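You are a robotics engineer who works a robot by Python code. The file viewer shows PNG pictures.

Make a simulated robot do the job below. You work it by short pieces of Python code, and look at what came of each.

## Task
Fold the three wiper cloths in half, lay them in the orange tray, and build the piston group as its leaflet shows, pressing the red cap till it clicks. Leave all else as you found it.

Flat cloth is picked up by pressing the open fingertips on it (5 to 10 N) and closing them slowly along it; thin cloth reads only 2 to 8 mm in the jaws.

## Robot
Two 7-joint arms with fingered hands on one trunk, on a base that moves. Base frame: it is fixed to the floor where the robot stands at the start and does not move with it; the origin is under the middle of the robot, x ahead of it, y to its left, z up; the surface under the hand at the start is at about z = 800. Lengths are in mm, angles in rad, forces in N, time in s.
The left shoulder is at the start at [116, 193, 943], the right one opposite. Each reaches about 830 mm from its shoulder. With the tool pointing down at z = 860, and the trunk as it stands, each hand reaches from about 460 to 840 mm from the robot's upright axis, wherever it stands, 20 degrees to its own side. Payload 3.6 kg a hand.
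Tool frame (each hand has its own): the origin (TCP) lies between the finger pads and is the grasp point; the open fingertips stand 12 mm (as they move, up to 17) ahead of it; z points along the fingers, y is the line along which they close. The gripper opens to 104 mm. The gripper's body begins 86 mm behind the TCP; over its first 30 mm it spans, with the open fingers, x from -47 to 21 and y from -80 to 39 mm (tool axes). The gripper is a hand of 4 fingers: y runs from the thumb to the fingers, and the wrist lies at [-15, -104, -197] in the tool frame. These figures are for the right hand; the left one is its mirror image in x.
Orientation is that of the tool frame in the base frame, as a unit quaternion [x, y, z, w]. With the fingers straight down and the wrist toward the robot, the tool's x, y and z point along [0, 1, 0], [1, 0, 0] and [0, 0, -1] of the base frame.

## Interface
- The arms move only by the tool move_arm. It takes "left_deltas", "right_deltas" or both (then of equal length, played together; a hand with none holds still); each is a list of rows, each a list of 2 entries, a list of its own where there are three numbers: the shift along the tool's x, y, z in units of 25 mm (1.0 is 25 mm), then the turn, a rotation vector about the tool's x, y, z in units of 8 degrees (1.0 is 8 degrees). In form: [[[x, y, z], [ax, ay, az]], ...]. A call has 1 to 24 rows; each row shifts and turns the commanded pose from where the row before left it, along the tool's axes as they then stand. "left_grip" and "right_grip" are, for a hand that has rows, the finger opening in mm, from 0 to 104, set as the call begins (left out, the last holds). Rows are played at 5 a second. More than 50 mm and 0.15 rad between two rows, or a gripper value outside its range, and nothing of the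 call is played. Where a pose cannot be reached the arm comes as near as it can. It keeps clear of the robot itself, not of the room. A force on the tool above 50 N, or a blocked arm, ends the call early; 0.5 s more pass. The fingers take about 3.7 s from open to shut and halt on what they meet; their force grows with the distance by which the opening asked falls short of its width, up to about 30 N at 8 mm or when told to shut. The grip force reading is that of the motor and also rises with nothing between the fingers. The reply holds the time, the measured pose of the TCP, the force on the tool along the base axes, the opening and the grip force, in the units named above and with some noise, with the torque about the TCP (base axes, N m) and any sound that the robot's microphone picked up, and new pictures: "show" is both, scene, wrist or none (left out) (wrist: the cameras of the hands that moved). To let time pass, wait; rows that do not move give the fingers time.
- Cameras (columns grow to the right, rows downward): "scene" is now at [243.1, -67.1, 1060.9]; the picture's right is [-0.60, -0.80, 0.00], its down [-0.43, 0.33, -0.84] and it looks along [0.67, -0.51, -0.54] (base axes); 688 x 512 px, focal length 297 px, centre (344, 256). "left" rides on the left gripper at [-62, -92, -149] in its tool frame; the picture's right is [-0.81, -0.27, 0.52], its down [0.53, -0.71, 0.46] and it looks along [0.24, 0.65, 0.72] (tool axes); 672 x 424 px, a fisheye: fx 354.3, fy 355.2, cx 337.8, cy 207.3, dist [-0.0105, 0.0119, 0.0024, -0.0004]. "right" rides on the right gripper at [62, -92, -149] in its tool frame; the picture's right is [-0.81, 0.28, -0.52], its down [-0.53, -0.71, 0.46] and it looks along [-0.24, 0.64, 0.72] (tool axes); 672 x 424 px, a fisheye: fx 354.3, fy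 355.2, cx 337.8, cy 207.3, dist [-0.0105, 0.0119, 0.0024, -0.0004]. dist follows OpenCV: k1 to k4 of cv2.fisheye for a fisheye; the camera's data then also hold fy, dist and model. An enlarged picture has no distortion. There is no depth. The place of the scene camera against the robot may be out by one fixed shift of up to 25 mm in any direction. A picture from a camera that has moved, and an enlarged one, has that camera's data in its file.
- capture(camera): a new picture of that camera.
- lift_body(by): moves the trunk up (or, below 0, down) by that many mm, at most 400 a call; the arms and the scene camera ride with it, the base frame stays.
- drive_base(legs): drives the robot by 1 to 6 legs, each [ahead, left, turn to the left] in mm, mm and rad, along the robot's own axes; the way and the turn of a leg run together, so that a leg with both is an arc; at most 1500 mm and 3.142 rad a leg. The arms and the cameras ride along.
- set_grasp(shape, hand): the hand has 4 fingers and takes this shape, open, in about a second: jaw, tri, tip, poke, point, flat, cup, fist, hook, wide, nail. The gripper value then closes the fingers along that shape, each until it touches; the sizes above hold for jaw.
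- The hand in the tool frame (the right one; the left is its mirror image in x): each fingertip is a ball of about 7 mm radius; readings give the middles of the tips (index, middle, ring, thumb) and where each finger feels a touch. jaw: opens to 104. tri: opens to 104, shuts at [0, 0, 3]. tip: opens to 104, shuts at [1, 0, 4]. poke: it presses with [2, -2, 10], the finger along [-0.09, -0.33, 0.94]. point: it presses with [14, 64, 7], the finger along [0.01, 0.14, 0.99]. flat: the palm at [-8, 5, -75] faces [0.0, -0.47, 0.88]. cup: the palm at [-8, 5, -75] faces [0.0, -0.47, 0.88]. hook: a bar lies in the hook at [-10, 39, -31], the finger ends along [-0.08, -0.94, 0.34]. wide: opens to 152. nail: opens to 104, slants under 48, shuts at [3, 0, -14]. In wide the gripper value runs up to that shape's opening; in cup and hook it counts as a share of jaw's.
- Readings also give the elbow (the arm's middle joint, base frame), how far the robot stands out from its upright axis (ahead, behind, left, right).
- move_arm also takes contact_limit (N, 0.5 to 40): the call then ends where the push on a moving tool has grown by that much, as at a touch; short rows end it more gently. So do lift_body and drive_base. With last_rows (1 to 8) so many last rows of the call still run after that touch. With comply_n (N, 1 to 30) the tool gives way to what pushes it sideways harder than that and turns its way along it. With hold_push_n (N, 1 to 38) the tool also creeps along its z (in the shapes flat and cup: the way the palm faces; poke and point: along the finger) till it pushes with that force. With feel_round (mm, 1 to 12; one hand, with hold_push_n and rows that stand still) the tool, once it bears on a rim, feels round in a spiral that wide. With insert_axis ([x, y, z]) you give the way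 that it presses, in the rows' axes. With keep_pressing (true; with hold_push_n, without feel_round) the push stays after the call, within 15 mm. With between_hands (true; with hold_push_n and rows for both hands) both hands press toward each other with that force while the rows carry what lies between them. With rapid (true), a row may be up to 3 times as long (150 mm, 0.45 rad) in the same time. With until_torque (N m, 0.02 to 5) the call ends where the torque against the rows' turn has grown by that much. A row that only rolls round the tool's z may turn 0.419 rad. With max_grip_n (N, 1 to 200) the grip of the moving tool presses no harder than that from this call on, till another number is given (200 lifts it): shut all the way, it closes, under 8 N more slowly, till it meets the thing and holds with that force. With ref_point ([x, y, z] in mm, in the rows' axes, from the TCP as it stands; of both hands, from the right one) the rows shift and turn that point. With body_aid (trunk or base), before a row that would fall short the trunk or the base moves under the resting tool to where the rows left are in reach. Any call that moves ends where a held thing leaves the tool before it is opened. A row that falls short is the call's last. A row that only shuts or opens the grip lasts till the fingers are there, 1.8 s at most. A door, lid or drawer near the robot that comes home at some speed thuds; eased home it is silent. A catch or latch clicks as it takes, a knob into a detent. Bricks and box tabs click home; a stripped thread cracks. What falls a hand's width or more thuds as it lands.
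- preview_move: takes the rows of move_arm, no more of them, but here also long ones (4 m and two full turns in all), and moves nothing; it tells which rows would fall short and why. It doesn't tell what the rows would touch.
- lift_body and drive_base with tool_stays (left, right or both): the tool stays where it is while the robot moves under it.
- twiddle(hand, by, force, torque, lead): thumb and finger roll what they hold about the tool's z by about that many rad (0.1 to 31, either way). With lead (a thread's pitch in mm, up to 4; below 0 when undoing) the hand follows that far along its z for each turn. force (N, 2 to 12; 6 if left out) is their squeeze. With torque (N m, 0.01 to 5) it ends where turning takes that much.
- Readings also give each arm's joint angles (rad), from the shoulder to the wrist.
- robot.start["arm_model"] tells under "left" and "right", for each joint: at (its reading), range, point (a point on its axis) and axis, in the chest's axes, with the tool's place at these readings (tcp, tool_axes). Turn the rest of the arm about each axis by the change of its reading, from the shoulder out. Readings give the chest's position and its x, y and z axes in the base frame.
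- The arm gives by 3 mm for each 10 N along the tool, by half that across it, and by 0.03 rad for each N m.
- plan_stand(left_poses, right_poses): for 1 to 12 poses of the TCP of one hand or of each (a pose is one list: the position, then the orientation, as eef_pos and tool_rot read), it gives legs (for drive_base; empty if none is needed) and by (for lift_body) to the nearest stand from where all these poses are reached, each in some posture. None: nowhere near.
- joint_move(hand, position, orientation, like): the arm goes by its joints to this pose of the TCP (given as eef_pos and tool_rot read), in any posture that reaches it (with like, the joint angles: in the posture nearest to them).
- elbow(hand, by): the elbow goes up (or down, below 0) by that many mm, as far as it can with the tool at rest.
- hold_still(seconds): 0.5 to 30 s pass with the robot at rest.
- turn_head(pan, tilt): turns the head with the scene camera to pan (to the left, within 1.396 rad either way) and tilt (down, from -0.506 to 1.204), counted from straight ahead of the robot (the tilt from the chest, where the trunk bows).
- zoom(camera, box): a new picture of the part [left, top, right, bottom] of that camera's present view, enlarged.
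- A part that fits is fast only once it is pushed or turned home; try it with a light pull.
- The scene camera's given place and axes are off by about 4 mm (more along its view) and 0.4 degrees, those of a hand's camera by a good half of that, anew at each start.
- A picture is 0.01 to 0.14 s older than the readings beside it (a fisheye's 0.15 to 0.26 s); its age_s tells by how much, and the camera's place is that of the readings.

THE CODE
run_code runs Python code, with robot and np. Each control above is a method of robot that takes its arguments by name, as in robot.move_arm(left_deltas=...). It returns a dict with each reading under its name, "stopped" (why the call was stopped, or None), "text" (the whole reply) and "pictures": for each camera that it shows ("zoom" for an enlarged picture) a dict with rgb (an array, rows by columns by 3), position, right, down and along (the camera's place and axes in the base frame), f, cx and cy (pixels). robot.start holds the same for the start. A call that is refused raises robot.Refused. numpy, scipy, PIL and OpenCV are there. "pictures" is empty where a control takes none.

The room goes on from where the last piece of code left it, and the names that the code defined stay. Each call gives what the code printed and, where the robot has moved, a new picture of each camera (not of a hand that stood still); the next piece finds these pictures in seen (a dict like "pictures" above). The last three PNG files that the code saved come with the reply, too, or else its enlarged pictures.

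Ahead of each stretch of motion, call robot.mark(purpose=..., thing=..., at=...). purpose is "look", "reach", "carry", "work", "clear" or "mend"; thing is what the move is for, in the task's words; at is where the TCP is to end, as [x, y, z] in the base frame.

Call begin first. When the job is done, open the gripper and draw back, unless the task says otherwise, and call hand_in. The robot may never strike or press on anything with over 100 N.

Request:
begin()

```text
The code runs in /workdir/runs/start0.
time_s: 0.0
left_eef_pos: [581.6, 23.6, 955.1]
left_tool_rot: [0.707, 0.708, -0.001, -0.001]
left_ft_force: [0.0, 0.0, 0.0]
left_torque: [0.0, 0.0, 0.0]
left_gripper_width: 103.8
left_grip_force: 0.1
left_shape: jaw
left_fingertips: [[-6.2, 57.7, 3.9], [10.3, 59.0, 3.2], [27.7, 59.7, 0.1], [0.2, -58.5, 1.5]]
left_joint angles: [2.637, 0.426, -1.344, 1.676, 1.314, -1.698, 1.204]
left_elbow: [390.9, 296.0, 1051.0]
right_eef_pos: [459.9, -363.0, 981.7]
right_tool_rot: [0.707, 0.707, 0.0, 0.0]
right_ft_force: [0.0, 0.0, 0.0]
right_torque: [0.0, 0.0, 0.0]
right_gripper_width: 103.8
right_grip_force: 0.1
right_shape: jaw
right_fingertips: [[5.3, 57.6, 3.1], [-10.6, 58.6, 3.5], [-27.7, 59.1, -0.2], [0.0, -59.8, 1.9]]
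right_joint angles: [1.023, 1.977, 0.216, 1.958, 1.881, -1.299, 0.457]
right_elbow: [104.0, -477.0, 1075.0]
trunk travel left (down, up): [-174.0, 362.0]
robot x, y, heading: [-1.8, 2.0, -0.001]
stands out: [660.0, 300.0, 360.0, 550.0]
chest position: [100.8, -0.0, 956.5]
chest axes: [[0.7556, 0.0, -0.655], [0.0, 1.0, 0.0], [0.655, 0.0, 0.7556]]
head pan, tilt: [-0.649, 0.574]
at 0 s; pictures: scene, right, left
```

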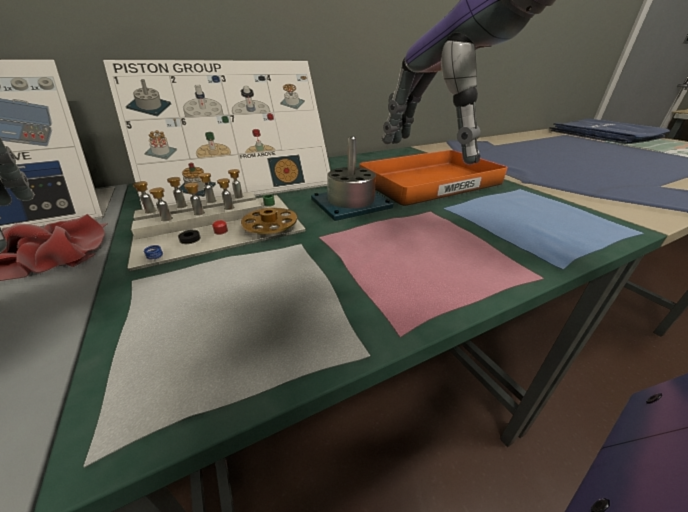

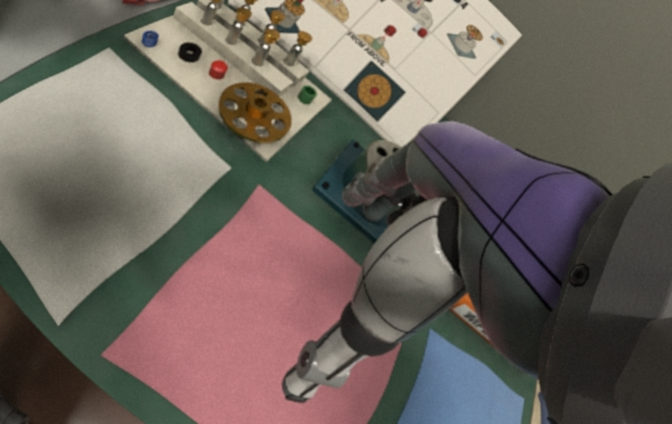

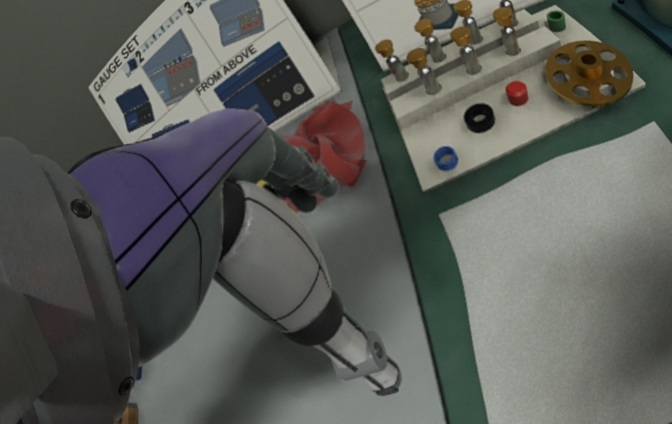

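```python
from PIL import Image
import cv2, json
print(robot.start.keys())
print(robot.start['arm_model'])
for k,v in robot.start['pictures'].items():
    print(k,{a:b for a,b in v.items() if a!='rgb'})
r=robot.zoom(camera='scene',box=[95,50,335,200])
Image.fromarray(r['pictures']['zoom']['rgb']).save('leaf.png')
print(r['text'])
r=robot.zoom(camera='scene',box=[120,150,320,280])
Image.fromarray(r['pictures']['zoom']['rgb']).save('parts.png')
r=robot.zoom(camera='scene',box=[300,120,420,230])
Image.fromarray(r['pictures']['zoom']['rgb']).save('barrel.png')
```

```text
dict_keys(['stopped', 'text', 'time_s', 'left_eef_pos', 'left_tool_rot', 'left_ft_force', 'left_torque', 'left_gripper_width', 'left_grip_force', 'left_shape', 'left_fingertips', 'left_joint angles', 'left_elbow', 'right_eef_pos', 'right_tool_rot', 'right_ft_force', 'right_torque', 'right_gripper_width', 'right_grip_force', 'right_shape', 'right_fingertips', 'right_joint angles', 'right_elbow', 'trunk travel left (down, up)', 'robot x, y, heading', 'stands out', 'chest position', 'chest axes', 'head pan, tilt', 'pictures', 'arm_model'])
{'left': {'at': [2.63632, 0.42656, -1.34338, 1.67621, 1.31458, -1.69821, 1.2048], 'range': [[-1.15192, 2.96706], [-0.40143, 2.56563], [-2.56563, 2.56563], [0.03491, 2.51327], [-2.86234, 2.86234], [-2.00713, 2.00713], [-3.00197, 3.00197]], 'point': [[20.0, 124.6, 0.0], [20.0, 192.6, 0.0], [61.2, 231.3, 74.6], [157.4, 295.8, 262.0], [165.7, 219.8, 321.1], [156.2, 38.6, 394.7], [210.0, 38.6, 383.1]], 'axis': [[0.0, -1.0, 0.0], [-0.8751, 0.0, 0.484], [-0.4406, -0.4138, -0.7967], [0.8977, -0.2053, -0.3899], [0.0486, 0.9256, -0.3755], [-0.1961, -0.3598, -0.9122], [-0.9776, -0.0006, 0.2104]], 'slides': [False, False, False, False, False, False, False], 'tcp': [364.2, 23.6, 313.8],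 'tool_axes': [[-0.001, 1.0, -0.0018], [0.7563, 0.0019, 0.6542], [0.6542, -0.0007, -0.7563]]}, 'right': {'at': [1.02259, 1.97816, 0.21607, 1.95739, 1.88199, -1.29922, 0.4564], 'range': [[-1.15192, 2.96706], [-0.40143, 2.56563], [-2.56563, 2.56563], [0.03491, 2.51327], [-2.86234, 2.86234], [-2.00713, 2.00713], [-3.00197, 3.00197]], 'point': [[20.0, -124.6, 0.0], [20.0, -192.6, 0.0], [-11.7, -278.6, 19.3], [-75.6, -476.6, 91.7], [-40.1, -461.3, 180.3], [46.7, -378.1, 334.9], [100.5, -378.1, 323.4]], 'axis': [[0.0, -1.0, 0.0], [-0.5211, 0.0, -0.8535], [-0.3382, -0.9182, 0.2065], [-0.8772, 0.387, 0.2843], [0.4432, 0.4249, 0.7893], [0.0928, -0.8975, 0.4311], [0.9778, 0.0005, -0.2095]], 'slides': [False, False, False, False, False, False, False], 'tcp': [254.8, -363.0, 254.2], 'tool_axes': [[-0.0005, 1.0, -0.0001], [0.7558, 0.0004, 0.6548], [0.6548, 0.0003, -0.7558]]}}
scene {'position': array([ 243.1,  -67.1, 1060.9]), 'right': array([-0.6039, -0.797 ,  0.    ]), 'down': array([-0.433 ,  0.3281, -0.8396]), 'along': array([ 0.6692, -0.5071, -0.5432]), 'f': 296.6, 'cx': 344.0, 'cy': 256.0, 'age_s': 0.049}
right {'position': array([ 368. , -300.7, 1131.8]), 'right': array([ 0.275 , -0.8107,  0.5169]), 'down': array([-0.7132, -0.5325, -0.4558]), 'along': array([ 0.6447, -0.2433, -0.7247]), 'f': 354.3, 'cx': 337.8, 'cy': 207.3, 'fy': 355.2, 'dist': array([-0.0105,  0.0119,  0.0024, -0.0004]), 'model': 'fisheye', 'age_s': 0.176}
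left {'position': array([ 490.4,  -37.9, 1104.3]), 'right': array([-0.2743, -0.8109, -0.5168]), 'down': array([-0.7145,  0.5316, -0.4548]), 'along': array([ 0.6436,  0.2446, -0.7252]), 'f': 354.3, 'cx': 337.8, 'cy': 207.3, 'fy': 355.2, 'dist': array([-0.0105,  0.0119,  0.0024, -0.0004]), 'model': 'fisheye', 'age_s': 0.179}
2.87 times; it has an f, cx and cy of its own
at 0 s; pictures: leaf.png, parts.png, barrel.png
```

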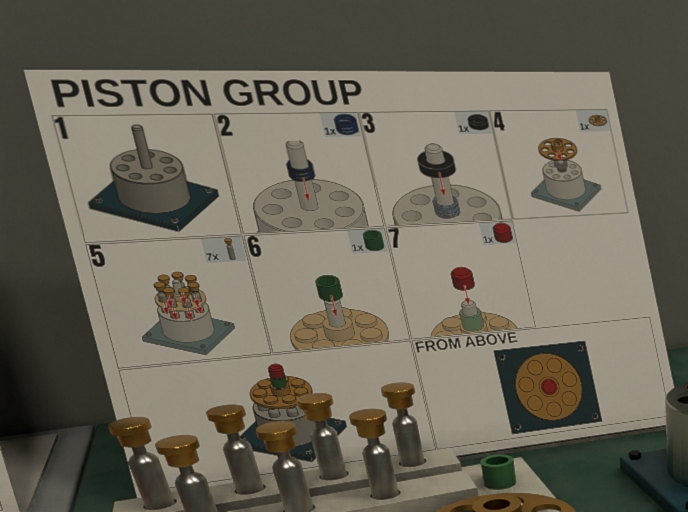

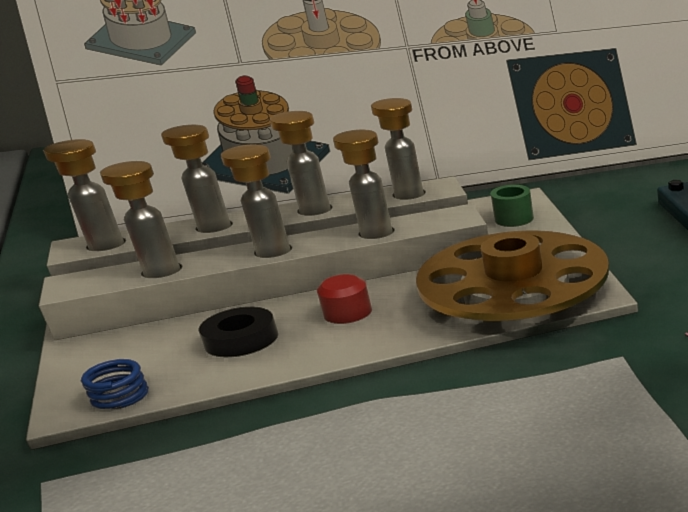

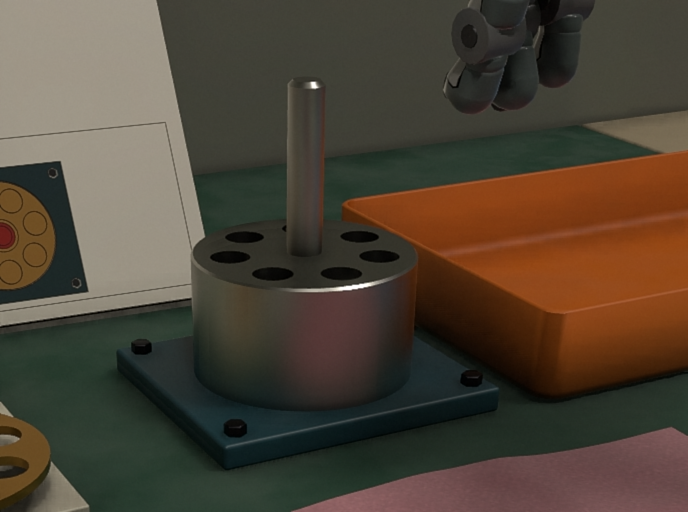

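```python
def zs(cam,box,name):
    r=robot.zoom(camera=cam,box=box)
    p=r['pictures']['zoom']
    Image.fromarray(p['rgb']).save(name)
    return p
Z={}
Z['l1']=zs('scene',[160,72,275,135],'l1.png')
Z['l2']=zs('scene',[115,112,230,195],'l2.png')
Z['l3']=zs('scene',[220,70,335,195],'l3.png')
print({a:b for a,b in Z['l1'].items() if a!='rgb'})
```

```text
{'position': array([ 243.1,  -67.1, 1060.9]), 'right': array([-0.6039, -0.797 ,  0.    ]), 'down': array([-0.433 ,  0.3281, -0.8396]), 'along': array([ 0.6692, -0.5071, -0.5432]), 'f': 1774.7, 'cx': 1100.8, 'cy': 1168.3, 'age_s': 0.049}
at 0 s; pictures: l1.png, l2.png, l3.png
```

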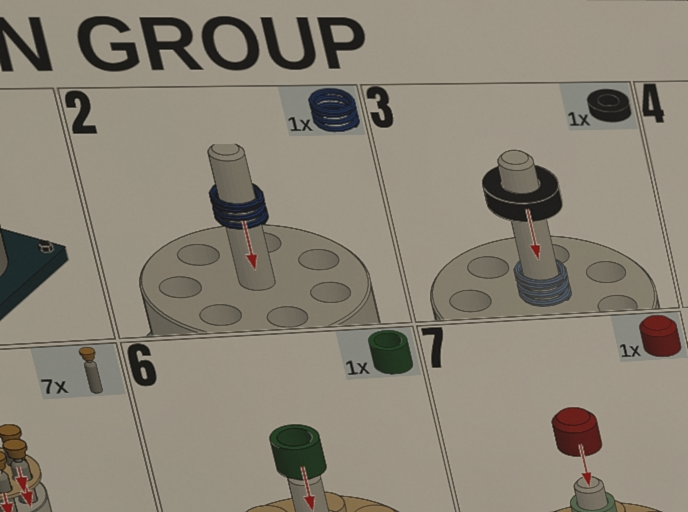

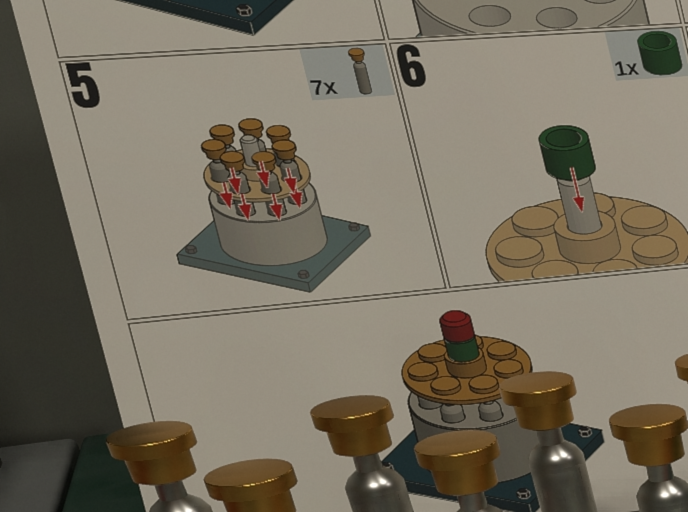

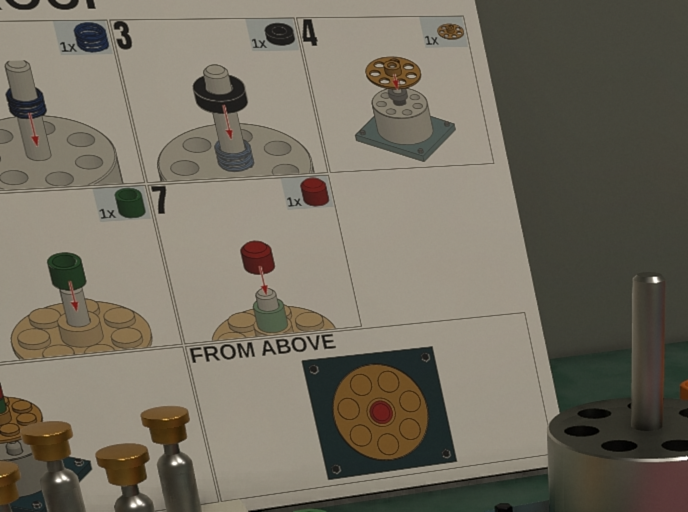

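```python
from scipy.spatial.transform import Rotation as Rot
from scipy.optimize import least_squares
np.set_printoptions(precision=2,suppress=True,linewidth=150)
def ray(p,u,v):
    x=(u-p['cx'])/p['f']; y=(v-p['cy'])/p.get('fy',p['f'])
    if p.get('model')=='fisheye':
        td=np.hypot(x,y); k=p['dist']; t=td
        for _ in range(20):
            t=td/(1+k[0]*t**2+k[1]*t**4+k[2]*t**6+k[3]*t**8)
        s=np.sin(t)/max(td,1e-9)
        d=np.array([x*s,y*s,np.cos(t)])
    else: d=np.array([x,y,1.])
    d=d[0]*np.array(p['right'])+d[1]*np.array(p['down'])+d[2]*np.array(p['along'])
    return np.array(p['position'],float),d/np.linalg.norm(d)
def onz(p,u,v,z):
    o,d=ray(p,u,v); return o+d*(z-o[2])/d[2]
def proj(p,P):
    P=np.asarray(P,float); q=P-np.array(p['position'])
    x=q@np.array(p['right']);y=q@np.array(p['down']);z=q@np.array(p['along'])
    if p.get('model')=='fisheye':
        r=np.hypot(x,y);t=np.arctan2(r,z);k=p['dist']
        td=t*(1+k[0]*t**2+k[1]*t**4+k[2]*t**6+k[3]*t**8)
        return np.stack([p['cx']+p['f']*td*x/r,p['cy']+p['fy']*td*y/r],-1)
    return np.stack([p['cx']+p['f']*x/z,p['cy']+p.get('fy',p['f'])*y/z],-1)
def tri(obs):
    A=np.zeros((3,3));b=np.zeros(3);R=[]
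    for p,u,v in obs:
        o,d=ray(p,u,v);M=np.eye(3)-np.outer(d,d);A+=M;b+=M@o;R.append((o,M))
    X=np.linalg.solve(A,b)
    return X,[round(float(np.linalg.norm(M@(X-o))),1) for o,M in R]
S0=robot.start['pictures']
def up(p,name,box=None,k=2):
    im=Image.fromarray(p['rgb'])
    if box: im=im.crop(box)
    im.resize((im.width*k,im.height*k),Image.BICUBIC).save(name)
up(S0['scene'],'a.png')
up(S0['right'],'b.png')
up(S0['left'],'c.png')
```

```text
at 0 s; pictures: a.png, b.png, c.png
```

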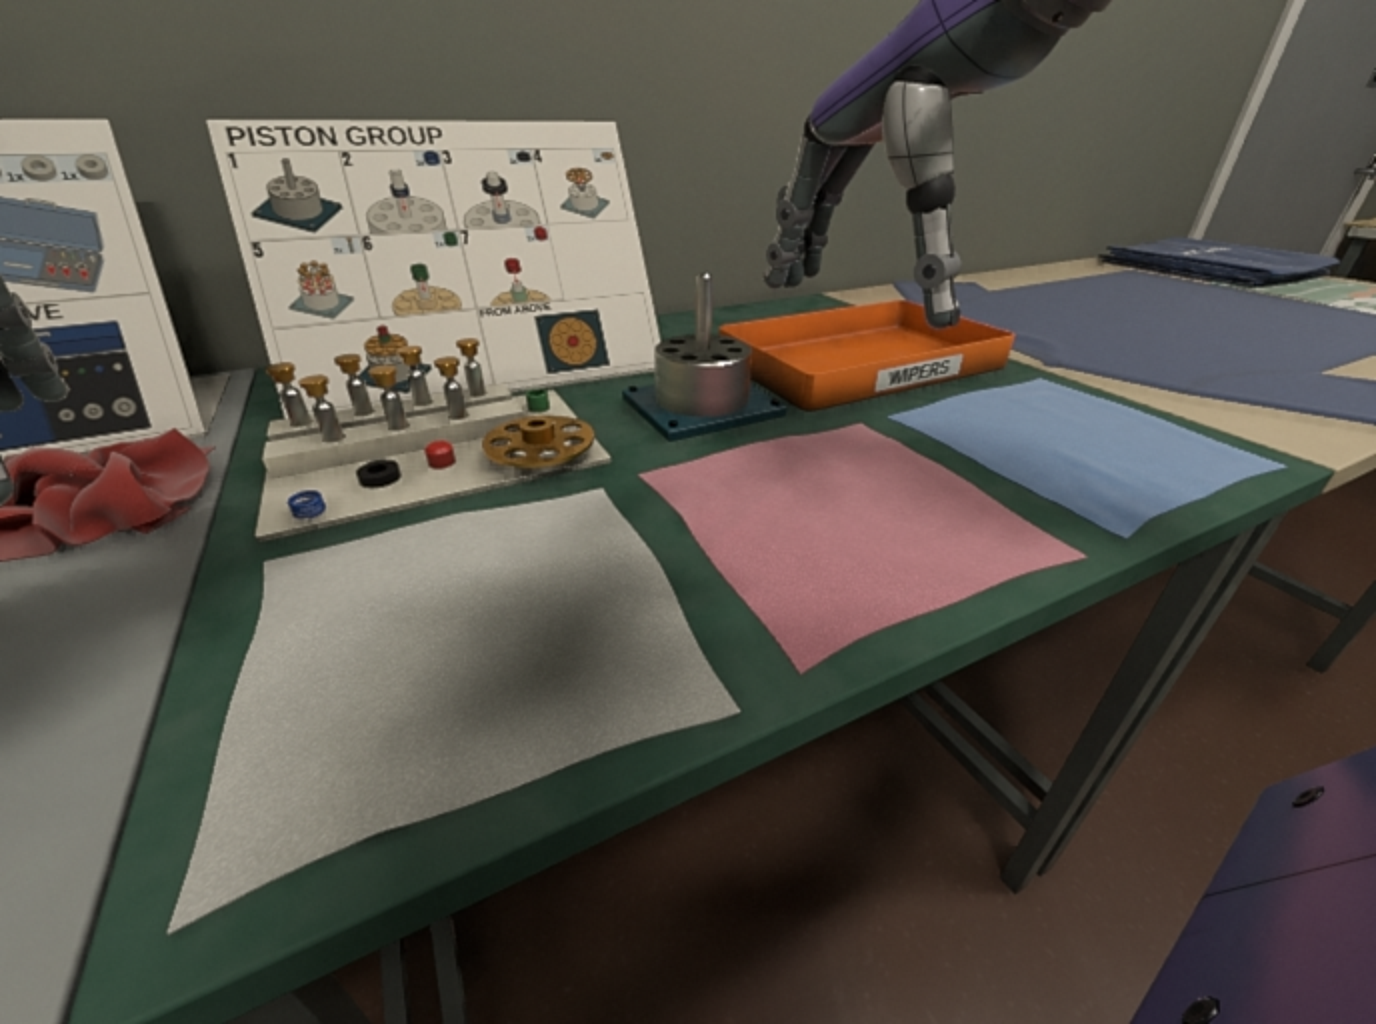

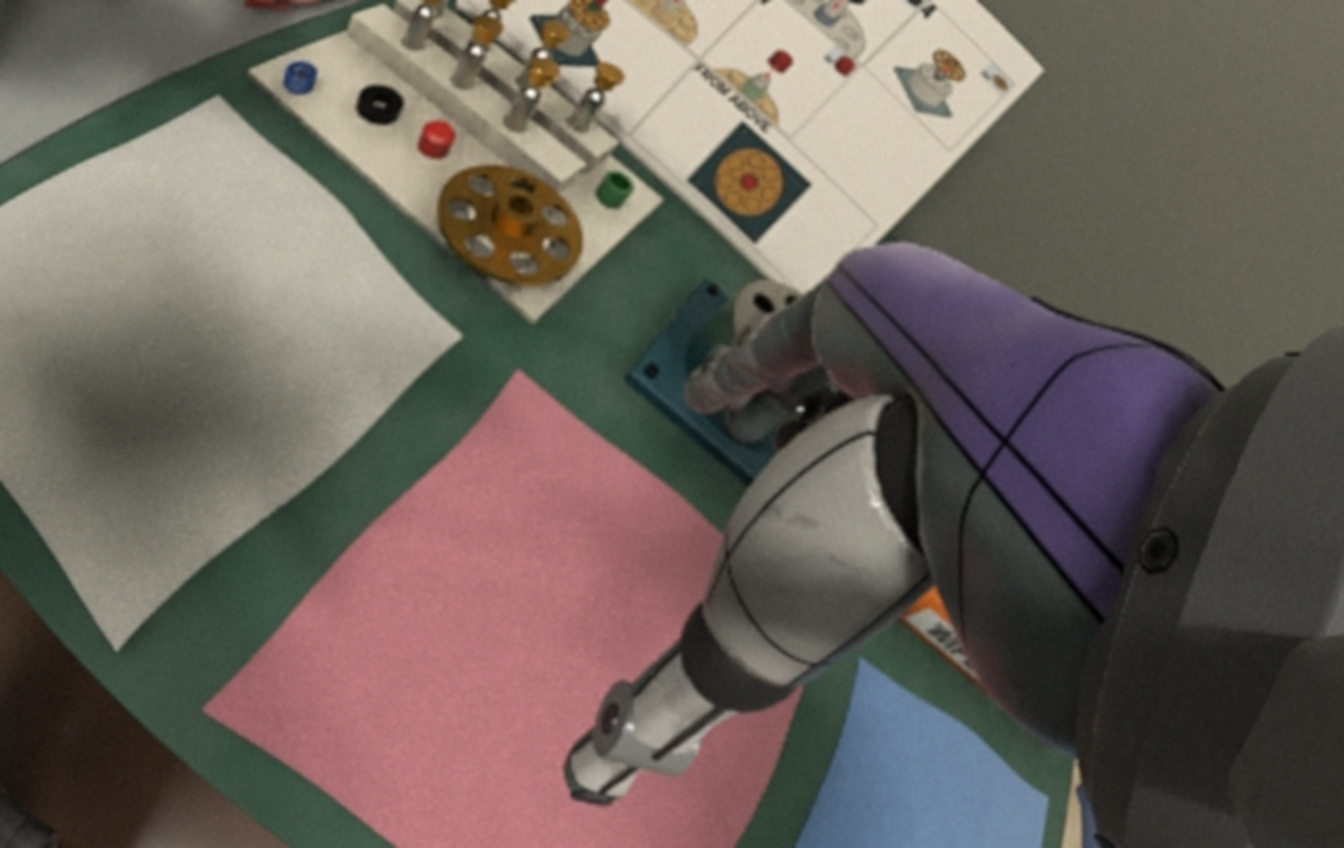

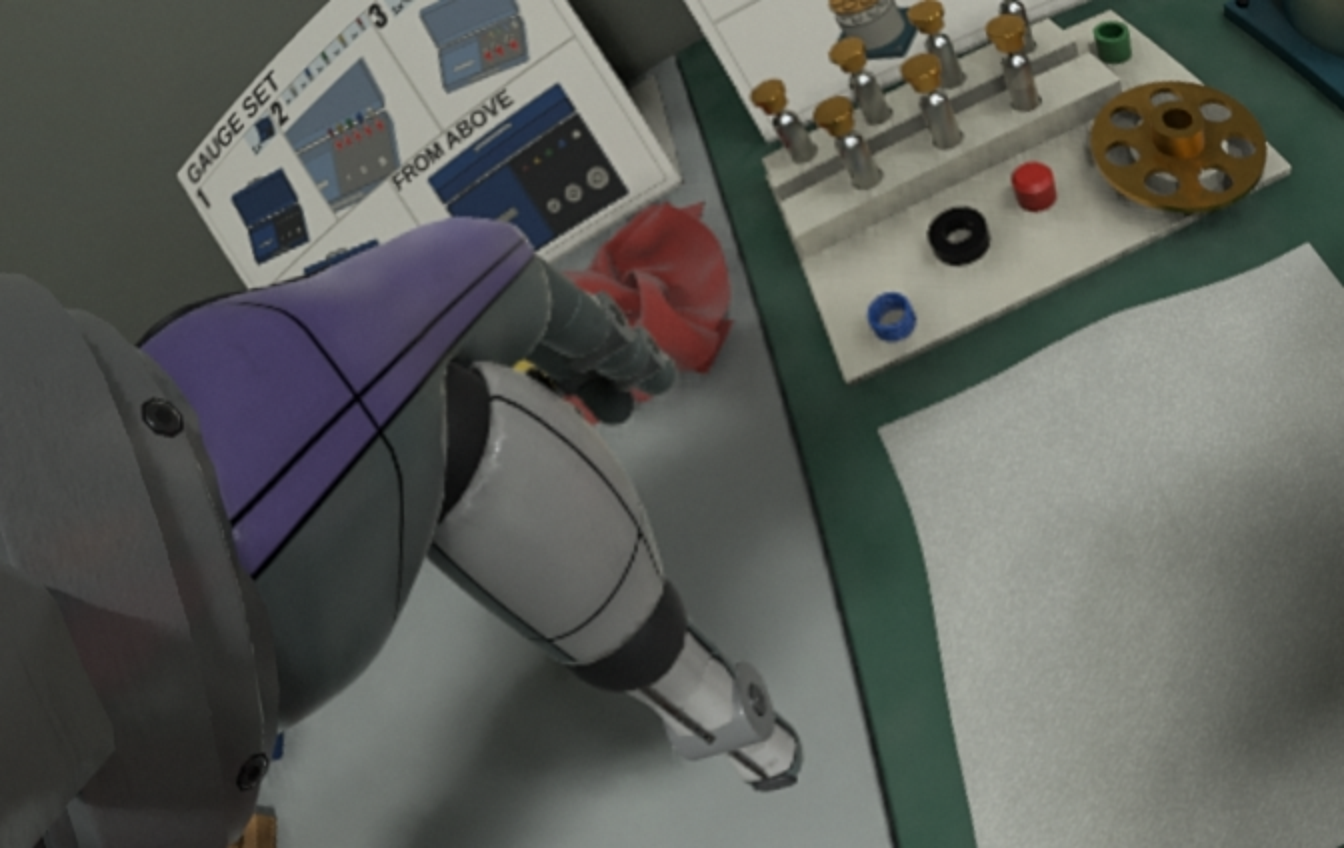

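```python
s,r_,l=S0['scene'],S0['right'],S0['left']
def h(p,u,v): return (p,u/2-.25,v/2-.25)
pts={'wFL':[h(s,264,561),h(r_,219,96),h(l,879,430)],
'wFR':[h(s,604,489),h(r_,462,337),h(l,1309,243)],
'wNR':[h(s,740,711),h(r_,117,651)],
'pFL':[h(s,640,475),h(r_,519,369)],
'pNL':[h(s,801,673),h(r_,204,710)],
'bFL':[h(s,888,417),h(r_,861,658)],
'bFR':[h(s,1040,379),h(r_,1048,797)],
'boardNL':[h(s,256,536),h(r_,248,71),h(l,847,380)],
'boardNR':[h(s,610,458),h(r_,533,319),h(l,1291,166)],
'boardFR':[h(s,556,388),h(r_,662,199),h(l,1110,10)],
'spring':[h(s,307,504),h(r_,300,77),h(l,892,316)],
'black':[h(s,378,473),h(r_,380,104),h(l,959,236)],
'red':[h(s,440,454),h(r_,436,139),h(l,1034,186)],
'green':[h(s,538,400),h(r_,615,189),h(l,1112,41)],
'hub':[h(s,538,423),h(r_,521,205),h(l,1178,119)],
}
for k,o in pts.items():
    print(k,*tri(o), tri(o[1:])[0] if len(o)>2 else '')
for k,(u,v) in dict(wNL=(167,934),wFL=(264,561),wFR=(604,489),wNR=(740,711),pFL=(640,475),pFR=(863,423),pNR=(1086,556),pNL=(801,673),bFL=(888,417),bFR=(1040,379),bNR=(1286,466),bNL=(1127,537),tabNR=(1333,471),tabNL=(80,1020),tabFR=(826,294),trayNLb=(810,411),trayNRb=(1005,366)).items():
    print(k,onz(s,u/2,v/2,800))
```

```text
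wFL [671.44 -32.52 810.8 ] [4.1, 4.2, 0.3] [674.18 -31.77 804.3 ]
wFR [ 619.85 -270.55  809.1 ] [4.8, 4.3, 1.7] [ 619.48 -273.32  806.65]
wNR [ 381.17 -213.3   808.39] [7.1, 7.1] 
pFL [ 625.75 -308.51  805.49] [4.2, 4.2] 
pNL [ 381.65 -258.9   805.95] [7.0, 7.0] 
bFL [ 574.4  -588.77  804.83] [5.3, 5.3] 
bFR [ 534.16 -828.43  806.55] [4.3, 4.3] 
boardNL [702.19 -31.65 815.22] [3.3, 4.3, 1.2] [704.92 -30.89 809.91]
boardNR [ 657.37 -299.51  813.76] [5.1, 4.5, 2.6] [ 656.79 -302.42  812.15]
boardFR [ 835.31 -331.68  815.47] [2.5, 3.6, 1.1] [ 837.43 -333.19  812.38]
spring [715.78 -68.23 822.1 ] [2.9, 3.4, 0.9] [717.5  -68.42 818.53]
black [ 738.85 -124.17  819.43] [3.7, 3.7, 0.6] [ 740.44 -125.23  815.79]
red [ 735.9  -174.89  822.68] [3.7, 3.9, 1.0] [ 737.08 -176.4   819.52]
green [ 799.49 -296.41  822.88] [3.5, 3.4, 1.8] [ 799.65 -298.32  821.49]
hub [ 702.5  -254.13  843.13] [3.7, 3.4, 1.4] [ 702.59 -256.16  841.36]
wNL [447.06  30.42 800.  ]
wFL [696.74 -28.91 800.  ]
wFR [ 637.28 -275.03  800.  ]
wNR [ 392.08 -214.78  800.  ]
pFL [ 639.14 -313.25  800.  ]
pFR [ 590.78 -562.    800.  ]
pNR [ 343.03 -505.54  800.  ]
pNL [ 390.84 -259.92  800.  ]
bFL [ 584.55 -595.84  800.  ]
bFR [ 542.94 -841.52  800.  ]
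bNR [ 294.39 -796.16  800.  ]
bNL [ 335.1 -555.5  800. ]
tabNR [ 265.95 -818.    800.  ]
tabNL [432.72  55.01 800.  ]
tabFR [1007.89 -971.15  800.  ]
trayNLb [ 646.41 -540.91  800.  ]
trayNRb [ 594.31 -852.97  800.  ]
at 0 s; pictures: none, as the robot has not moved
```

```python
def shifted(p,d):
    q=dict(p); q['position']=np.array(p['position'])+d; return q
def res(d):
    out=[]
    for k,o in pts.items():
        oo=[(shifted(o[0][0],d),o[0][1],o[0][2])]+o[1:]
        X,_=tri(oo)
        for p,u,v in oo: out+=list(proj(p,X)-[u,v])
    return np.array(out)
f=least_squares(res,np.zeros(3)); print(f.x,np.std(f.fun))
dS=f.x
for k,o in pts.items():
    print(k,*tri([(shifted(o[0][0],dS),o[0][1],o[0][2])]+o[1:]))
Z['tray']=zs('scene',[345,120,525,230],'tray.png')
Z['pink']=zs('scene',[310,195,560,350],'pink.png')
Z['blue']=zs('scene',[435,170,675,290],'blue.png')
```

```text
[-13.75  -1.56   1.64] 0.8811793569779096
wFL [673.41 -31.85 806.26] [1.4, 1.9, 0.8]
wFR [ 619.69 -273.69  805.66] [0.7, 1.6, 2.2]
wNR [ 376.38 -215.63  803.85] [1.2, 1.2]
pFL [ 620.59 -310.95  805.85] [0.4, 0.4]
pNL [ 376.57 -261.77  801.89] [0.9, 0.9]
bFL [ 569.1  -591.98  804.46] [0.9, 0.9]
bFR [ 531.87 -842.19  801.48] [2.2, 2.2]
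boardNL [704.29 -31.07 811.13] [0.7, 2.6, 2.0]
boardNR [ 657.33 -302.79  810.75] [0.9, 2.1, 2.9]
boardFR [ 835.43 -334.37  813.78] [3.5, 2.7, 3.0]
spring [717.42 -68.4  818.7 ] [0.2, 1.8, 1.7]
black [ 740.02 -125.17  816.57] [0.6, 1.8, 1.3]
red [ 736.66 -176.51  820.13] [0.4, 2.0, 1.7]
green [ 799.7  -298.97  821.04] [1.2, 2.0, 2.3]
hub [ 702.57 -256.66  841.  ] [0.9, 1.6, 1.8]
at 0 s; pictures: tray.png, pink.png, blue.png
```

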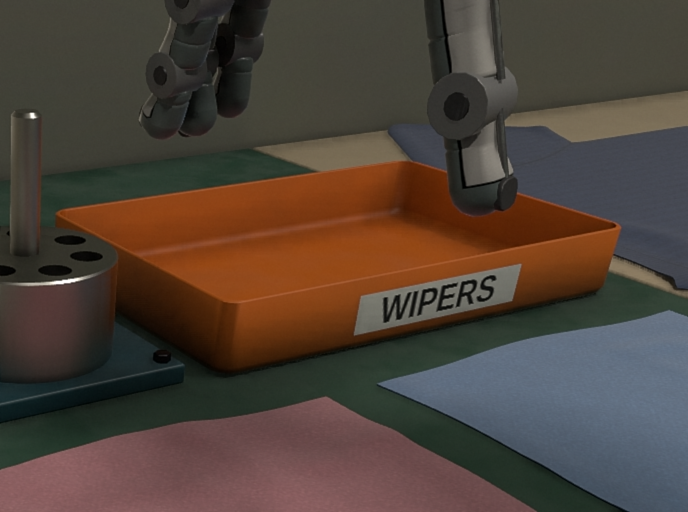

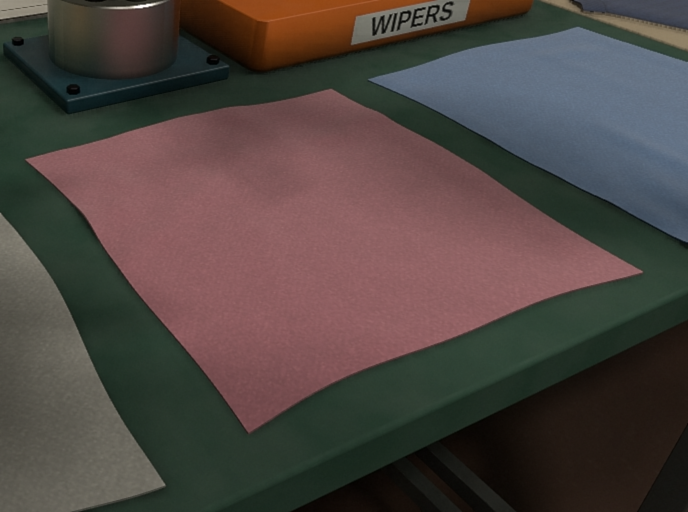

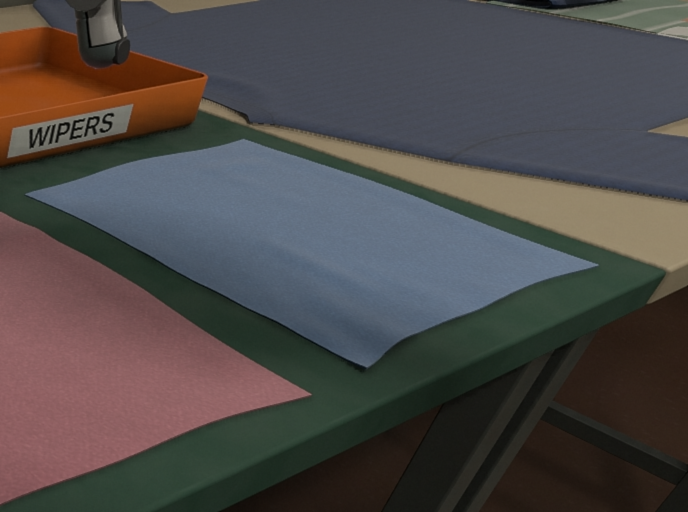

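```python
sc=shifted(s,dS)
a=onz(sc,1333/2,471/2,802); b=onz(sc,180/2,997/2,802); print(a,b)
ZT=803
C={}
for k,(u,v) in dict(wNL=(167,934),wFL=(264,561),wFR=(604,489),wNR=(740,711),pFL=(640,475),pFR=(863,423),pNR=(1086,556),pNL=(801,673),bFL=(888,417),bFR=(1040,379),bNR=(1286,466),bNL=(1127,537)).items():
    C[k]=onz(sc,u/2-.25,v/2-.25,ZT+1)
for c in 'wpb':
    P=np.array([C[c+x] for x in ['NL','FL','FR','NR']])
    e=(P[1]-P[0]+P[2]-P[3])/2; g=(P[0]-P[3]+P[1]-P[2])/2
    print(c,P[:,:2].round(0).tolist(),P.mean(0),np.linalg.norm(e),np.linalg.norm(g),np.degrees(np.arctan2(e[1],e[0])),np.degrees(np.arctan2(g[1],g[0]))-90)
zt=shifted(Z['tray'],dS)
print('bottom',onz(zt,226,373,802),onz(zt,603,292,802))
for z in (838,842,846,850):
    T=np.array([onz(zt,u,v,z) for u,v in [(226,304),(54,212),(408,160),(624,225)]])
    print(z,T[:,:2].round(0).tolist(),[round(np.linalg.norm(T[i]-T[(i+1)%4])) for i in range(4)],T.mean(0))
print(robot.plan_stand.__doc__)
```

```text
[ 252.17 -818.52  802.  ] [405.71  25.35 802.  ]
w [[432.0, 28.0], [680.0, -31.0], [621.0, -275.0], [377.0, -215.0]] [ 527.47 -123.06  804.  ] 252.82345521928676 250.1530546143716 -13.55558421414682 -13.081141441965272
p [[376.0, -260.0], [623.0, -313.0], [575.0, -560.0], [329.0, -503.0]] [ 475.72 -408.91  804.  ] 252.37261960728003 249.89353624974856 -12.487818828527944 -10.974541942565423
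b [[321.0, -553.0], [569.0, -593.0], [528.0, -837.0], [281.0, -792.0]] [ 424.58 -693.91  804.  ] 251.07736915081907 244.8935075487526 -9.809388282520617 -9.571852856540886
bottom [ 632.83 -539.77  802.  ] [ 573.95 -843.35  802.  ]
838 [[645.0, -547.0], [847.0, -587.0], [788.0, -914.0], [588.0, -876.0]] [206, 331, 204, 334] [ 716.99 -731.08  838.  ]
842 [[637.0, -538.0], [836.0, -578.0], [779.0, -899.0], [582.0, -862.0]] [202, 325, 200, 329] [ 708.3  -719.28  842.  ]
846 [[630.0, -530.0], [825.0, -569.0], [769.0, -883.0], [575.0, -848.0]] [198, 320, 197, 323] [ 699.62 -707.48  846.  ]
850 [[623.0, -521.0], [814.0, -560.0], [759.0, -868.0], [569.0, -833.0]] [195, 314, 193, 317] [ 690.93 -695.68  850.  ]
None
at 0 s; pictures: none, as the robot has not moved
```

```python
from scipy.spatial.transform import Slerp
from scipy.interpolate import PchipInterpolator
R0=Rot.from_matrix(np.array([[0,1,0],[1,0,0],[0,0,-1.]]).T)
def ori(yaw,tilt=0,roll=0):
    return Rot.from_euler('z',yaw,degrees=True)*Rot.from_euler('y',-tilt,degrees=True)*Rot.from_euler('x',roll,degrees=True)*R0
ST=dict(robot.start)
def upd(r):
    for k,v in r.items():
        if k not in('pictures',): ST[k]=v
    return r
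def pose(h): return np.array(ST[h+'_eef_pos'],float),Rot.from_quat(ST[h+'_tool_rot'])
def torows(P,Q):
    rows=[]
    for i in range(1,len(P)):
        d=Q[i-1].inv().apply(P[i]-P[i-1])/25
        w=(Q[i-1].inv()*Q[i]).as_rotvec()/np.radians(8)
        rows.append([[float(x) for x in d],[float(x) for x in w]])
    return rows
def plan(way,step=30,astep=0.1,n=None,start=None,ease=True):
    # way: {hand:[(pos,rot),...]} ; equal counts for both hands
    W={h:[(start[h] if start else pose(h))]+[(np.array(p,float),q) for p,q in w] for h,w in way.items()}
    m=len(next(iter(W.values())))
    seg=[max(max(np.linalg.norm(w[i+1][0]-w[i][0])/step,(w[i][1].inv()*w[i+1][1]).magnitude()/astep) for w in W.values())+1e-3 for i in range(m-1)]
    T=np.r_[0,np.cumsum(seg)]
    if n is None: n=max(1,int(np.ceil(T[-1]))+(2 if ease and T[-1]>1.5 else 0))
    if ease and n>=4:
        v=np.ones(n); v[0]=v[-1]=.35
        if n>=6: v[1]=v[-2]=.75
    else: v=np.ones(n)
    t=np.clip(np.r_[0,np.cumsum(v)]/v.sum()*T[-1],0,T[-1])
    out={}
    for h,w in W.items():
        PP=np.array([p for p,q in w])
        P=PchipInterpolator(T,PP)(t) if m>2 else PP[0]+np.outer(t/T[-1],PP[1]-PP[0])
        Q=Slerp(T,Rot.concatenate([q for p,q in w]))(t)
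        out[h+'_deltas']=torows(P,Q)
    return out
def rep(r,hands=('left','right')):
    print('t',r.get('time_s'),'stopped:',r.get('stopped'))
    for h in hands:
        print(' ',h,ST[h+'_eef_pos'],'F',ST[h+'_ft_force'],'w',ST[h+'_gripper_width'],'gf',ST[h+'_grip_force'])
    for ln in r['text'].split('\n'):
        key=ln.split(':')[0]
        if not (key.startswith(('left_','right_')) and key.split('_',1)[1] in ('eef_pos','tool_rot','ft_force','torque','gripper_width','grip_force','shape','fingertips','joint angles','elbow')) and key not in('time_s','trunk travel left (down, up)','robot x, y, heading','stands out','chest position','chest axes','head pan, tilt'):
            print('   >',ln)
def go(way,step=30,astep=0.1,n=None,ease=True,hold=0,quiet=False,**kw):
    d=plan(way,step,astep,n,ease=ease)
    for k in d: d[k]+=[[[0,0,0],[0,0,0]]]*hold
    N=len(next(iter(d.values())))
    for i in range(0,N,24):
        r=upd(robot.move_arm(**{k:v[i:i+24] for k,v in d.items()},**kw))
        if r['stopped']: break
    if not quiet: rep(r,list(way))
    return r
def prev(way,**kw):
    d=plan(way,**kw); r=robot.preview_move(**d); print(r['text']); return r
def still(n): return [[[0,0,0],[0,0,0]]]*n
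TH=np.radians(-10.3); U=np.array([np.cos(TH),np.sin(TH),0]); V=np.array([-np.sin(TH),np.cos(TH),0]); EZ=np.array([0,0,1.])
def uv(u,v,z): return U*u+V*v+EZ*z
def touv(P): return np.array([P@U,P@V,P[2]])
qw=ori(-13.3)
Lw=np.array([549.3,-25.8,0]);Rw=np.array([504.2,-220.6,0])
prev({'left':[(Lw+EZ*860,qw),(Lw+EZ*815,qw)],'right':[(Rw+EZ*860,qw),(Rw+EZ*815,qw)]})
def P7(p,q): return [float(x) for x in p]+[float(x) for x in q.as_quat()]
def both(u,v,z,t): return P7(uv(u,v+100,z),ori(-10.3,t)),P7(uv(u,v-100,z),ori(-10.3,t))
for c in 'wpb': print(c,touv(np.mean([C[c+x] for x in ['NL','FL','FR','NR']],0)))
print(touv(np.array([708.3,-719.3,0])))
tr=[both(890,-581,930,15),both(800,-581,822,15)]
pk=[both(541,-317,815,0)];bl=[both(541,-607,815,0)]
for nm,L in (('tray',tr),('tray+blue',tr+bl),('all',tr+bl+pk)):
    r=robot.plan_stand(left_poses=[a for a,b in L],right_poses=[b for a,b in L]); print(nm,r['text'] if r else r)
```

```text
every row is in reach
left fingertips at the last pose, as now bent (base frame): [[605.0, -45.0, 812.0], [610.0, -29.0, 811.0], [614.0, -12.0, 815.0], [492.0, -12.0, 813.0]]
right fingertips at the last pose, as now bent (base frame): [[562.0, -228.0, 812.0], [559.0, -245.0, 811.0], [555.0, -261.0, 815.0], [447.0, -207.0, 813.0]]
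w [540.98 -26.77 804.  ]
p [ 541.17 -317.26  804.  ]
b [ 541.81 -606.81  804.  ]
[ 825.5  -581.06    0.  ]
tray legs: [[225.0, -375.0, 0.0], [0.0, 0.0, -0.262]]
by: 0.0
tray+blue legs: [[225.0, -375.0, 0.0], [0.0, 0.0, -0.262]]
by: 200.0
all legs: [[225.0, -450.0, 0.0], [0.0, 0.0, -0.262]]
by: 300.0
at 0 s; pictures: scene
```

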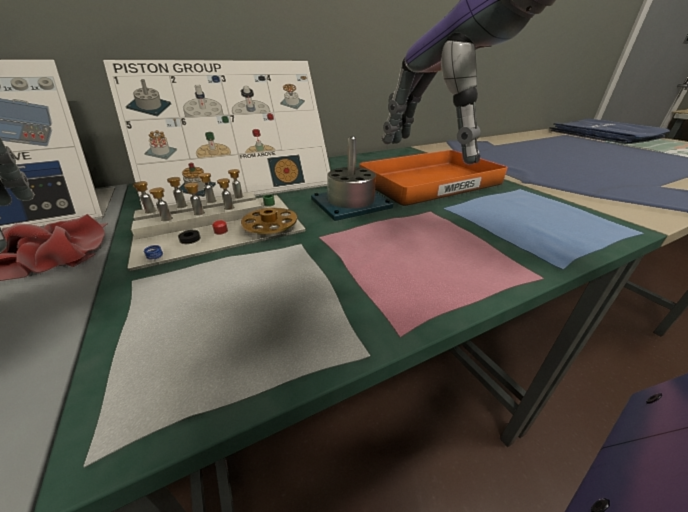

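```python
AM=robot.start['arm_model']
def fk(h,q,full=False):
    m=AM[h]; R=np.eye(3); t=np.zeros(3); J=[]
    for i in range(7):
        a=np.array(m['axis'][i]); a=a/np.linalg.norm(a); p=np.array(m['point'][i])
        J.append((R@p+t,R@a))
        Ri=Rot.from_rotvec(a*(q[i]-m['at'][i])).as_matrix()
        t=t+R@(p-Ri@p); R=R@Ri
    P=R@np.array(m['tcp'])+t; Q=R@np.array(m['tool_axes']).T
    return (P,Q,J) if full else (P,Q)
CH0=(np.array(ST['chest position']),np.array(ST['chest axes']).T)
def ik(h,P,Q,q0=None,ch=None):
    c,A=ch or CH0
    Pc=A.T@(np.array(P)-c); Qc=A.T@Q.as_matrix()
    lo,hi=np.array(AM[h]['range']).T
    q0=np.clip(np.array(q0 if q0 is not None else AM[h]['at']),lo+.02,hi-.02)
    def f(q):
        p,R=fk(h,q)
        return np.r_[p-Pc,200*Rot.from_matrix(R@Qc.T).as_rotvec(),0.3*(q-q0)]
    s=least_squares(f,q0,bounds=(lo+.01,hi-.01))
    return s.x,np.linalg.norm(s.fun[:6])
for hh in ('left','right'):
    p,R=fk(hh,ST[hh+'_joint angles']); print(CH0[0]+CH0[1]@p)
for z,t in ((930,15),(930,25),(822,15),(815,0)):
    for y in (100,0,-100,-200):
        ok=[x for x in range(360,961,20) if ik('left',[x,y,z],ori(0,t))[1]<1.5]
        print(z,t,y,(ok[0],ok[-1]) if ok else None)
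```

```text
[581.63  23.49 955.2 ]
[ 459.93 -362.94  981.55]
930 15 100 (460, 840)
930 15 0 (360, 820)
930 15 -100 (360, 780)
930 15 -200 (360, 680)
930 25 100 (500, 880)
930 25 0 (420, 840)
930 25 -100 (360, 800)
930 25 -200 (360, 720)
822 15 100 (500, 860)
822 15 0 (440, 840)
822 15 -100 (360, 800)
822 15 -200 (360, 720)
815 0 100 (440, 800)
815 0 0 (380, 780)
815 0 -100 (360, 740)
815 0 -200 (360, 660)
at 0 s; pictures: none, as the robot has not moved
```

```python
def relw(u0,v0,L):
    return {'left':[([u-u0,v+100-v0,z],ori(0,t)) for u,v,z,t in L],'right':[([u-u0,v-100-v0,z],ori(0,t)) for u,v,z,t in L]}
for u0,v0 in ((80,-500),(70,-520)):
  for L in ([(560,-581,990,10),(890,-581,990,15),(890,-581,920,15),(800,-581,822,15)],[(541,-317,900,0),(541,-317,812,0),(541,-317,990,10)],[(541,-607,900,0),(541,-607,812,0),(541,-607,990,10)]):
    w=relw(u0,v0,L); d=plan(w,step=60,astep=.3)
    r=robot.preview_move(**d); print(u0,v0,L[0],[l for l in r['text'].split('\n') if 'fingertips' not in l])
```

```text
80 -500 (560, -581, 990, 10) ['right hand would fall short: row 9, 10, 11, 12 (row 9: joint 2 at its end (1 is at the shoulder); short by 52.0 mm and 0.0 rad; another posture of the arm reaches the last pose; with body_aid the robot looks for a place from which the rows are in reach)']
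80 -500 (541, -317, 900, 0) ['right hand would fall short: row 5, 6, 7, 8, 9, 10, 11, 12, 13, 14 (row 5: joint 2 at its end (1 is at the shoulder); short by 16.0 mm and 0.0 rad; the last pose is in reach with the trunk moved by 50.0 mm; with body_aid the robot looks for a place from which the rows are in reach)']
80 -500 (541, -607, 900, 0) ['every row is in reach']
70 -520 (560, -581, 990, 10) ['right hand would fall short: row 9, 10, 11, 12, 13 (row 9: joint 2 at its end (1 is at the shoulder); short by 41.0 mm and 0.0 rad; another posture of the arm reaches the last pose; with body_aid the robot looks for a place from which the rows are in reach)']
70 -520 (541, -317, 900, 0) ['right hand would fall short: row 5, 6, 7, 8, 9, 10, 11, 12, 13, 14, 15 (row 5: joint 2 at its end (1 is at the shoulder); short by 10.0 mm and 0.0 rad; the last pose is in reach with the trunk moved by 50.0 mm; with body_aid the robot looks for a place from which the rows are in reach)']
70 -520 (541, -607, 900, 0) ['every row is in reach']
at 0 s; pictures: scene
```

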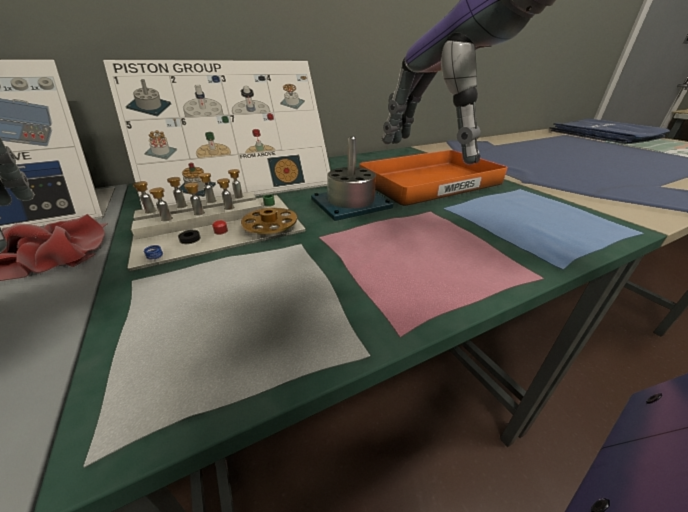

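```python
robot.mark(purpose='reach',thing='white wiper cloth',at=[504,-221,860])
r=upd(robot.lift_body(by=110,tool_stays='both')); print(r['text'])
CH0=(np.array(ST['chest position']),np.array(ST['chest axes']).T)
prev({'left':[(Lw+EZ*860,qw),(Lw+EZ*815,qw)],'right':[(Rw+EZ*860,qw),(Rw+EZ*815,qw)]})
for u0,v0 in ((80,-500),(120,-500)):
  for L in ([(560,-581,990,10),(890,-581,990,15),(890,-581,920,15),(800,-581,822,15)],[(541,-317,900,0),(541,-317,812,0),(541,-317,990,10)],[(541,-607,900,0),(541,-607,812,0),(541,-607,990,10)]):
    w=relw(u0,v0,L); d=plan(w,step=60,astep=.3)
    r=robot.preview_move(**d); print(u0,v0,L[0],[l for l in r['text'].split('\n') if 'fingertips' not in l])
```

```text
time_s: 2.3
left_eef_pos: [581.7, 23.6, 954.2]
left_tool_rot: [0.707, 0.708, -0.001, -0.001]
left_ft_force: [-0.1, -0.2, -0.1]
left_torque: [0.02, -0.01, 0.01]
left_gripper_width: 103.8
left_grip_force: 0.1
left_shape: jaw
left_fingertips: [[-6.2, 57.7, 3.9], [10.3, 59.0, 3.2], [27.7, 59.7, 0.1], [0.2, -58.5, 1.5]]
left_joint angles: [2.367, 0.464, -1.489, 1.756, 1.143, -1.522, 1.286]
left_elbow: [376.0, 306.0, 1109.0]
right_eef_pos: [459.7, -363.2, 981.4]
right_tool_rot: [0.707, 0.707, -0.001, -0.001]
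right_ft_force: [0.1, -0.3, -0.1]
right_torque: [0.04, 0.01, 0.02]
right_gripper_width: 103.8
right_grip_force: 0.0
right_shape: jaw
right_fingertips: [[5.3, 57.6, 3.1], [-10.6, 58.6, 3.5], [-27.7, 59.1, -0.2], [0.0, -59.8, 1.9]]
right_joint angles: [0.923, 1.815, -0.028, 2.108, 1.588, -1.136, 0.572]
right_elbow: [95.0, -495.0, 1134.0]
trunk travel left (down, up): [-284.0, 252.0]
robot x, y, heading: [-1.8, 2.0, -0.001]
stands out: [660.0, 290.0, 370.0, 570.0]
chest position: [73.4, 0.0, 1064.9]
chest axes: [[0.8177, 0.0, -0.5757], [0.0, 1.0, 0.0], [0.5757, 0.0, 0.8177]]
head pan, tilt: [-0.649, 0.574]
every row is in reach
left fingertips at the last pose, as now bent (base frame): [[605.0, -45.0, 813.0], [609.0, -29.0, 812.0], [614.0, -12.0, 816.0], [492.0, -12.0, 814.0]]
right fingertips at the last pose, as now bent (base frame): [[562.0, -228.0, 812.0], [560.0, -245.0, 811.0], [556.0, -261.0, 815.0], [447.0, -207.0, 813.0]]
80 -500 (560, -581, 990, 10) ['right hand would fall short: row 9, 10, 11, 12 (row 9: joint 2 at its end (1 is at the shoulder); short by 42.0 mm and 0.0 rad; another posture of the arm reaches the last pose; with body_aid the robot looks for a place from which the rows are in reach)']
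80 -500 (541, -317, 900, 0) ['right hand would fall short: row 5, 6, 7, 8, 9, 10, 11, 12, 13, 14 (row 5: joint 2 at its end (1 is at the shoulder); short by 13.0 mm and 0.0 rad; the last pose is in reach with the trunk moved by 50.0 mm; with body_aid the robot looks for a place from which the rows are in reach)']
80 -500 (541, -607, 900, 0) ['every row is in reach']
120 -500 (560, -581, 990, 10) ['right hand would fall short: row 10, 11 (row 10: joint 2 at its end (1 is at the shoulder); short by 15.0 mm and 0.0 rad; another posture of the arm reaches the last pose; with body_aid the robot looks for a place from which the rows are in reach)']
120 -500 (541, -317, 900, 0) ['left hand would fall short: row 13, 14, 15 (row 13: joint 4 at its end (1 is at the shoulder); short by 50.0 mm and 0.07 rad; another posture of the arm reaches the last pose; with body_aid the robot looks for a place from which the rows are in reach)', 'right hand would fall short: row 6, 7, 8, 9, 10, 11, 12, 13, 14, 15 (row 6: joint 2 at its end (1 is at the shoulder); short by 46.0 mm and 0.0 rad; another posture of the arm reaches the last pose; with body_aid the robot looks for a place from which the rows are in reach)']
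120 -500 (541, -607, 900, 0) ['right hand would fall short: row 4, 5, 6, 7, 8, 9, 10 (row 4: joint 4 at its end (1 is at the shoulder); short by 16.0 mm and 0.0 rad; the last pose is in reach with the trunk moved by -50.0 mm; with body_aid the robot looks for a place from which the rows are in reach)']
at 2 s; pictures: scene
```

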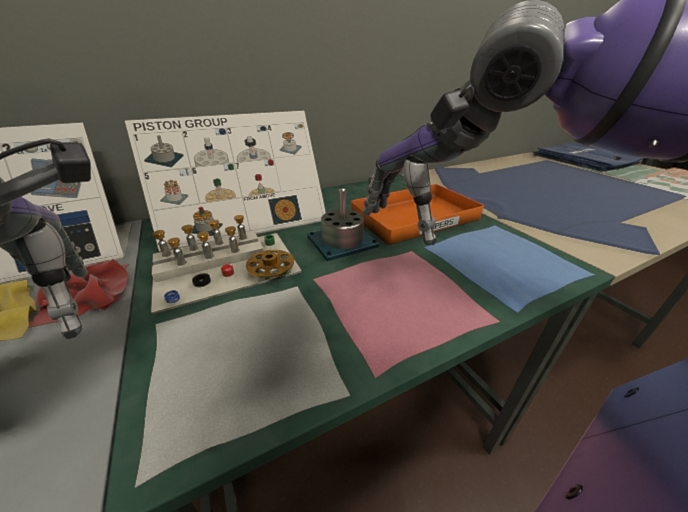

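```python
Z['scene1']=seen['scene']
def elb(h,q,ch=None):
    c,A=ch or CH0
    return c+A@fk(h,q,True)[2][3][0]
def sols(h,P,Q,n=60,seed=0):
    rng=np.random.default_rng(seed); lo,hi=np.array(AM[h]['range']).T; out=[]
    for i in range(n):
        q,e=ik(h,P,Q,rng.uniform(lo,hi))
        if e<1: out.append(q)
    out.sort(key=lambda q:(round(q[1]>1.57),np.sign(q[5]),elb(h,q)[2]))
    for q in out: print(q,elb(h,q).round(0),round(min(np.min(q-lo),np.min(hi-q)),2))
    return out
print('left',ST['left_joint angles'])
print(ik('left',Lw+EZ*870,qw,ST['left_joint angles']))
o=sols('right',Rw+EZ*870,qw)
```

```text
left [2.367, 0.464, -1.489, 1.756, 1.143, -1.522, 1.286]
(array([ 2.22,  0.43, -1.57,  1.87,  1.  , -1.36,  1.28]), np.float64(0.000177871567517685))
Traceback (most recent call last):
  File "code11", line 16, in <module>
    o=sols('right',Rw+EZ*870,qw)
  File "code11", line 11, in sols
    out.sort(key=lambda q:(round(q[1]>1.57),np.sign(q[5]),elb(h,q)[2]))
    ~~~~~~~~^^^^^^^^^^^^^^^^^^^^^^^^^^^^^^^^^^^^^^^^^^^^^^^^^^^^^^^^^^^
  File "code11", line 11, in <lambda>
    out.sort(key=lambda q:(round(q[1]>1.57),np.sign(q[5]),elb(h,q)[2]))
                           ~~~~~^^^^^^^^^^^
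TypeError: type numpy.bool doesn't define __round__ method
at 2 s; pictures: none, as the robot has not moved
```

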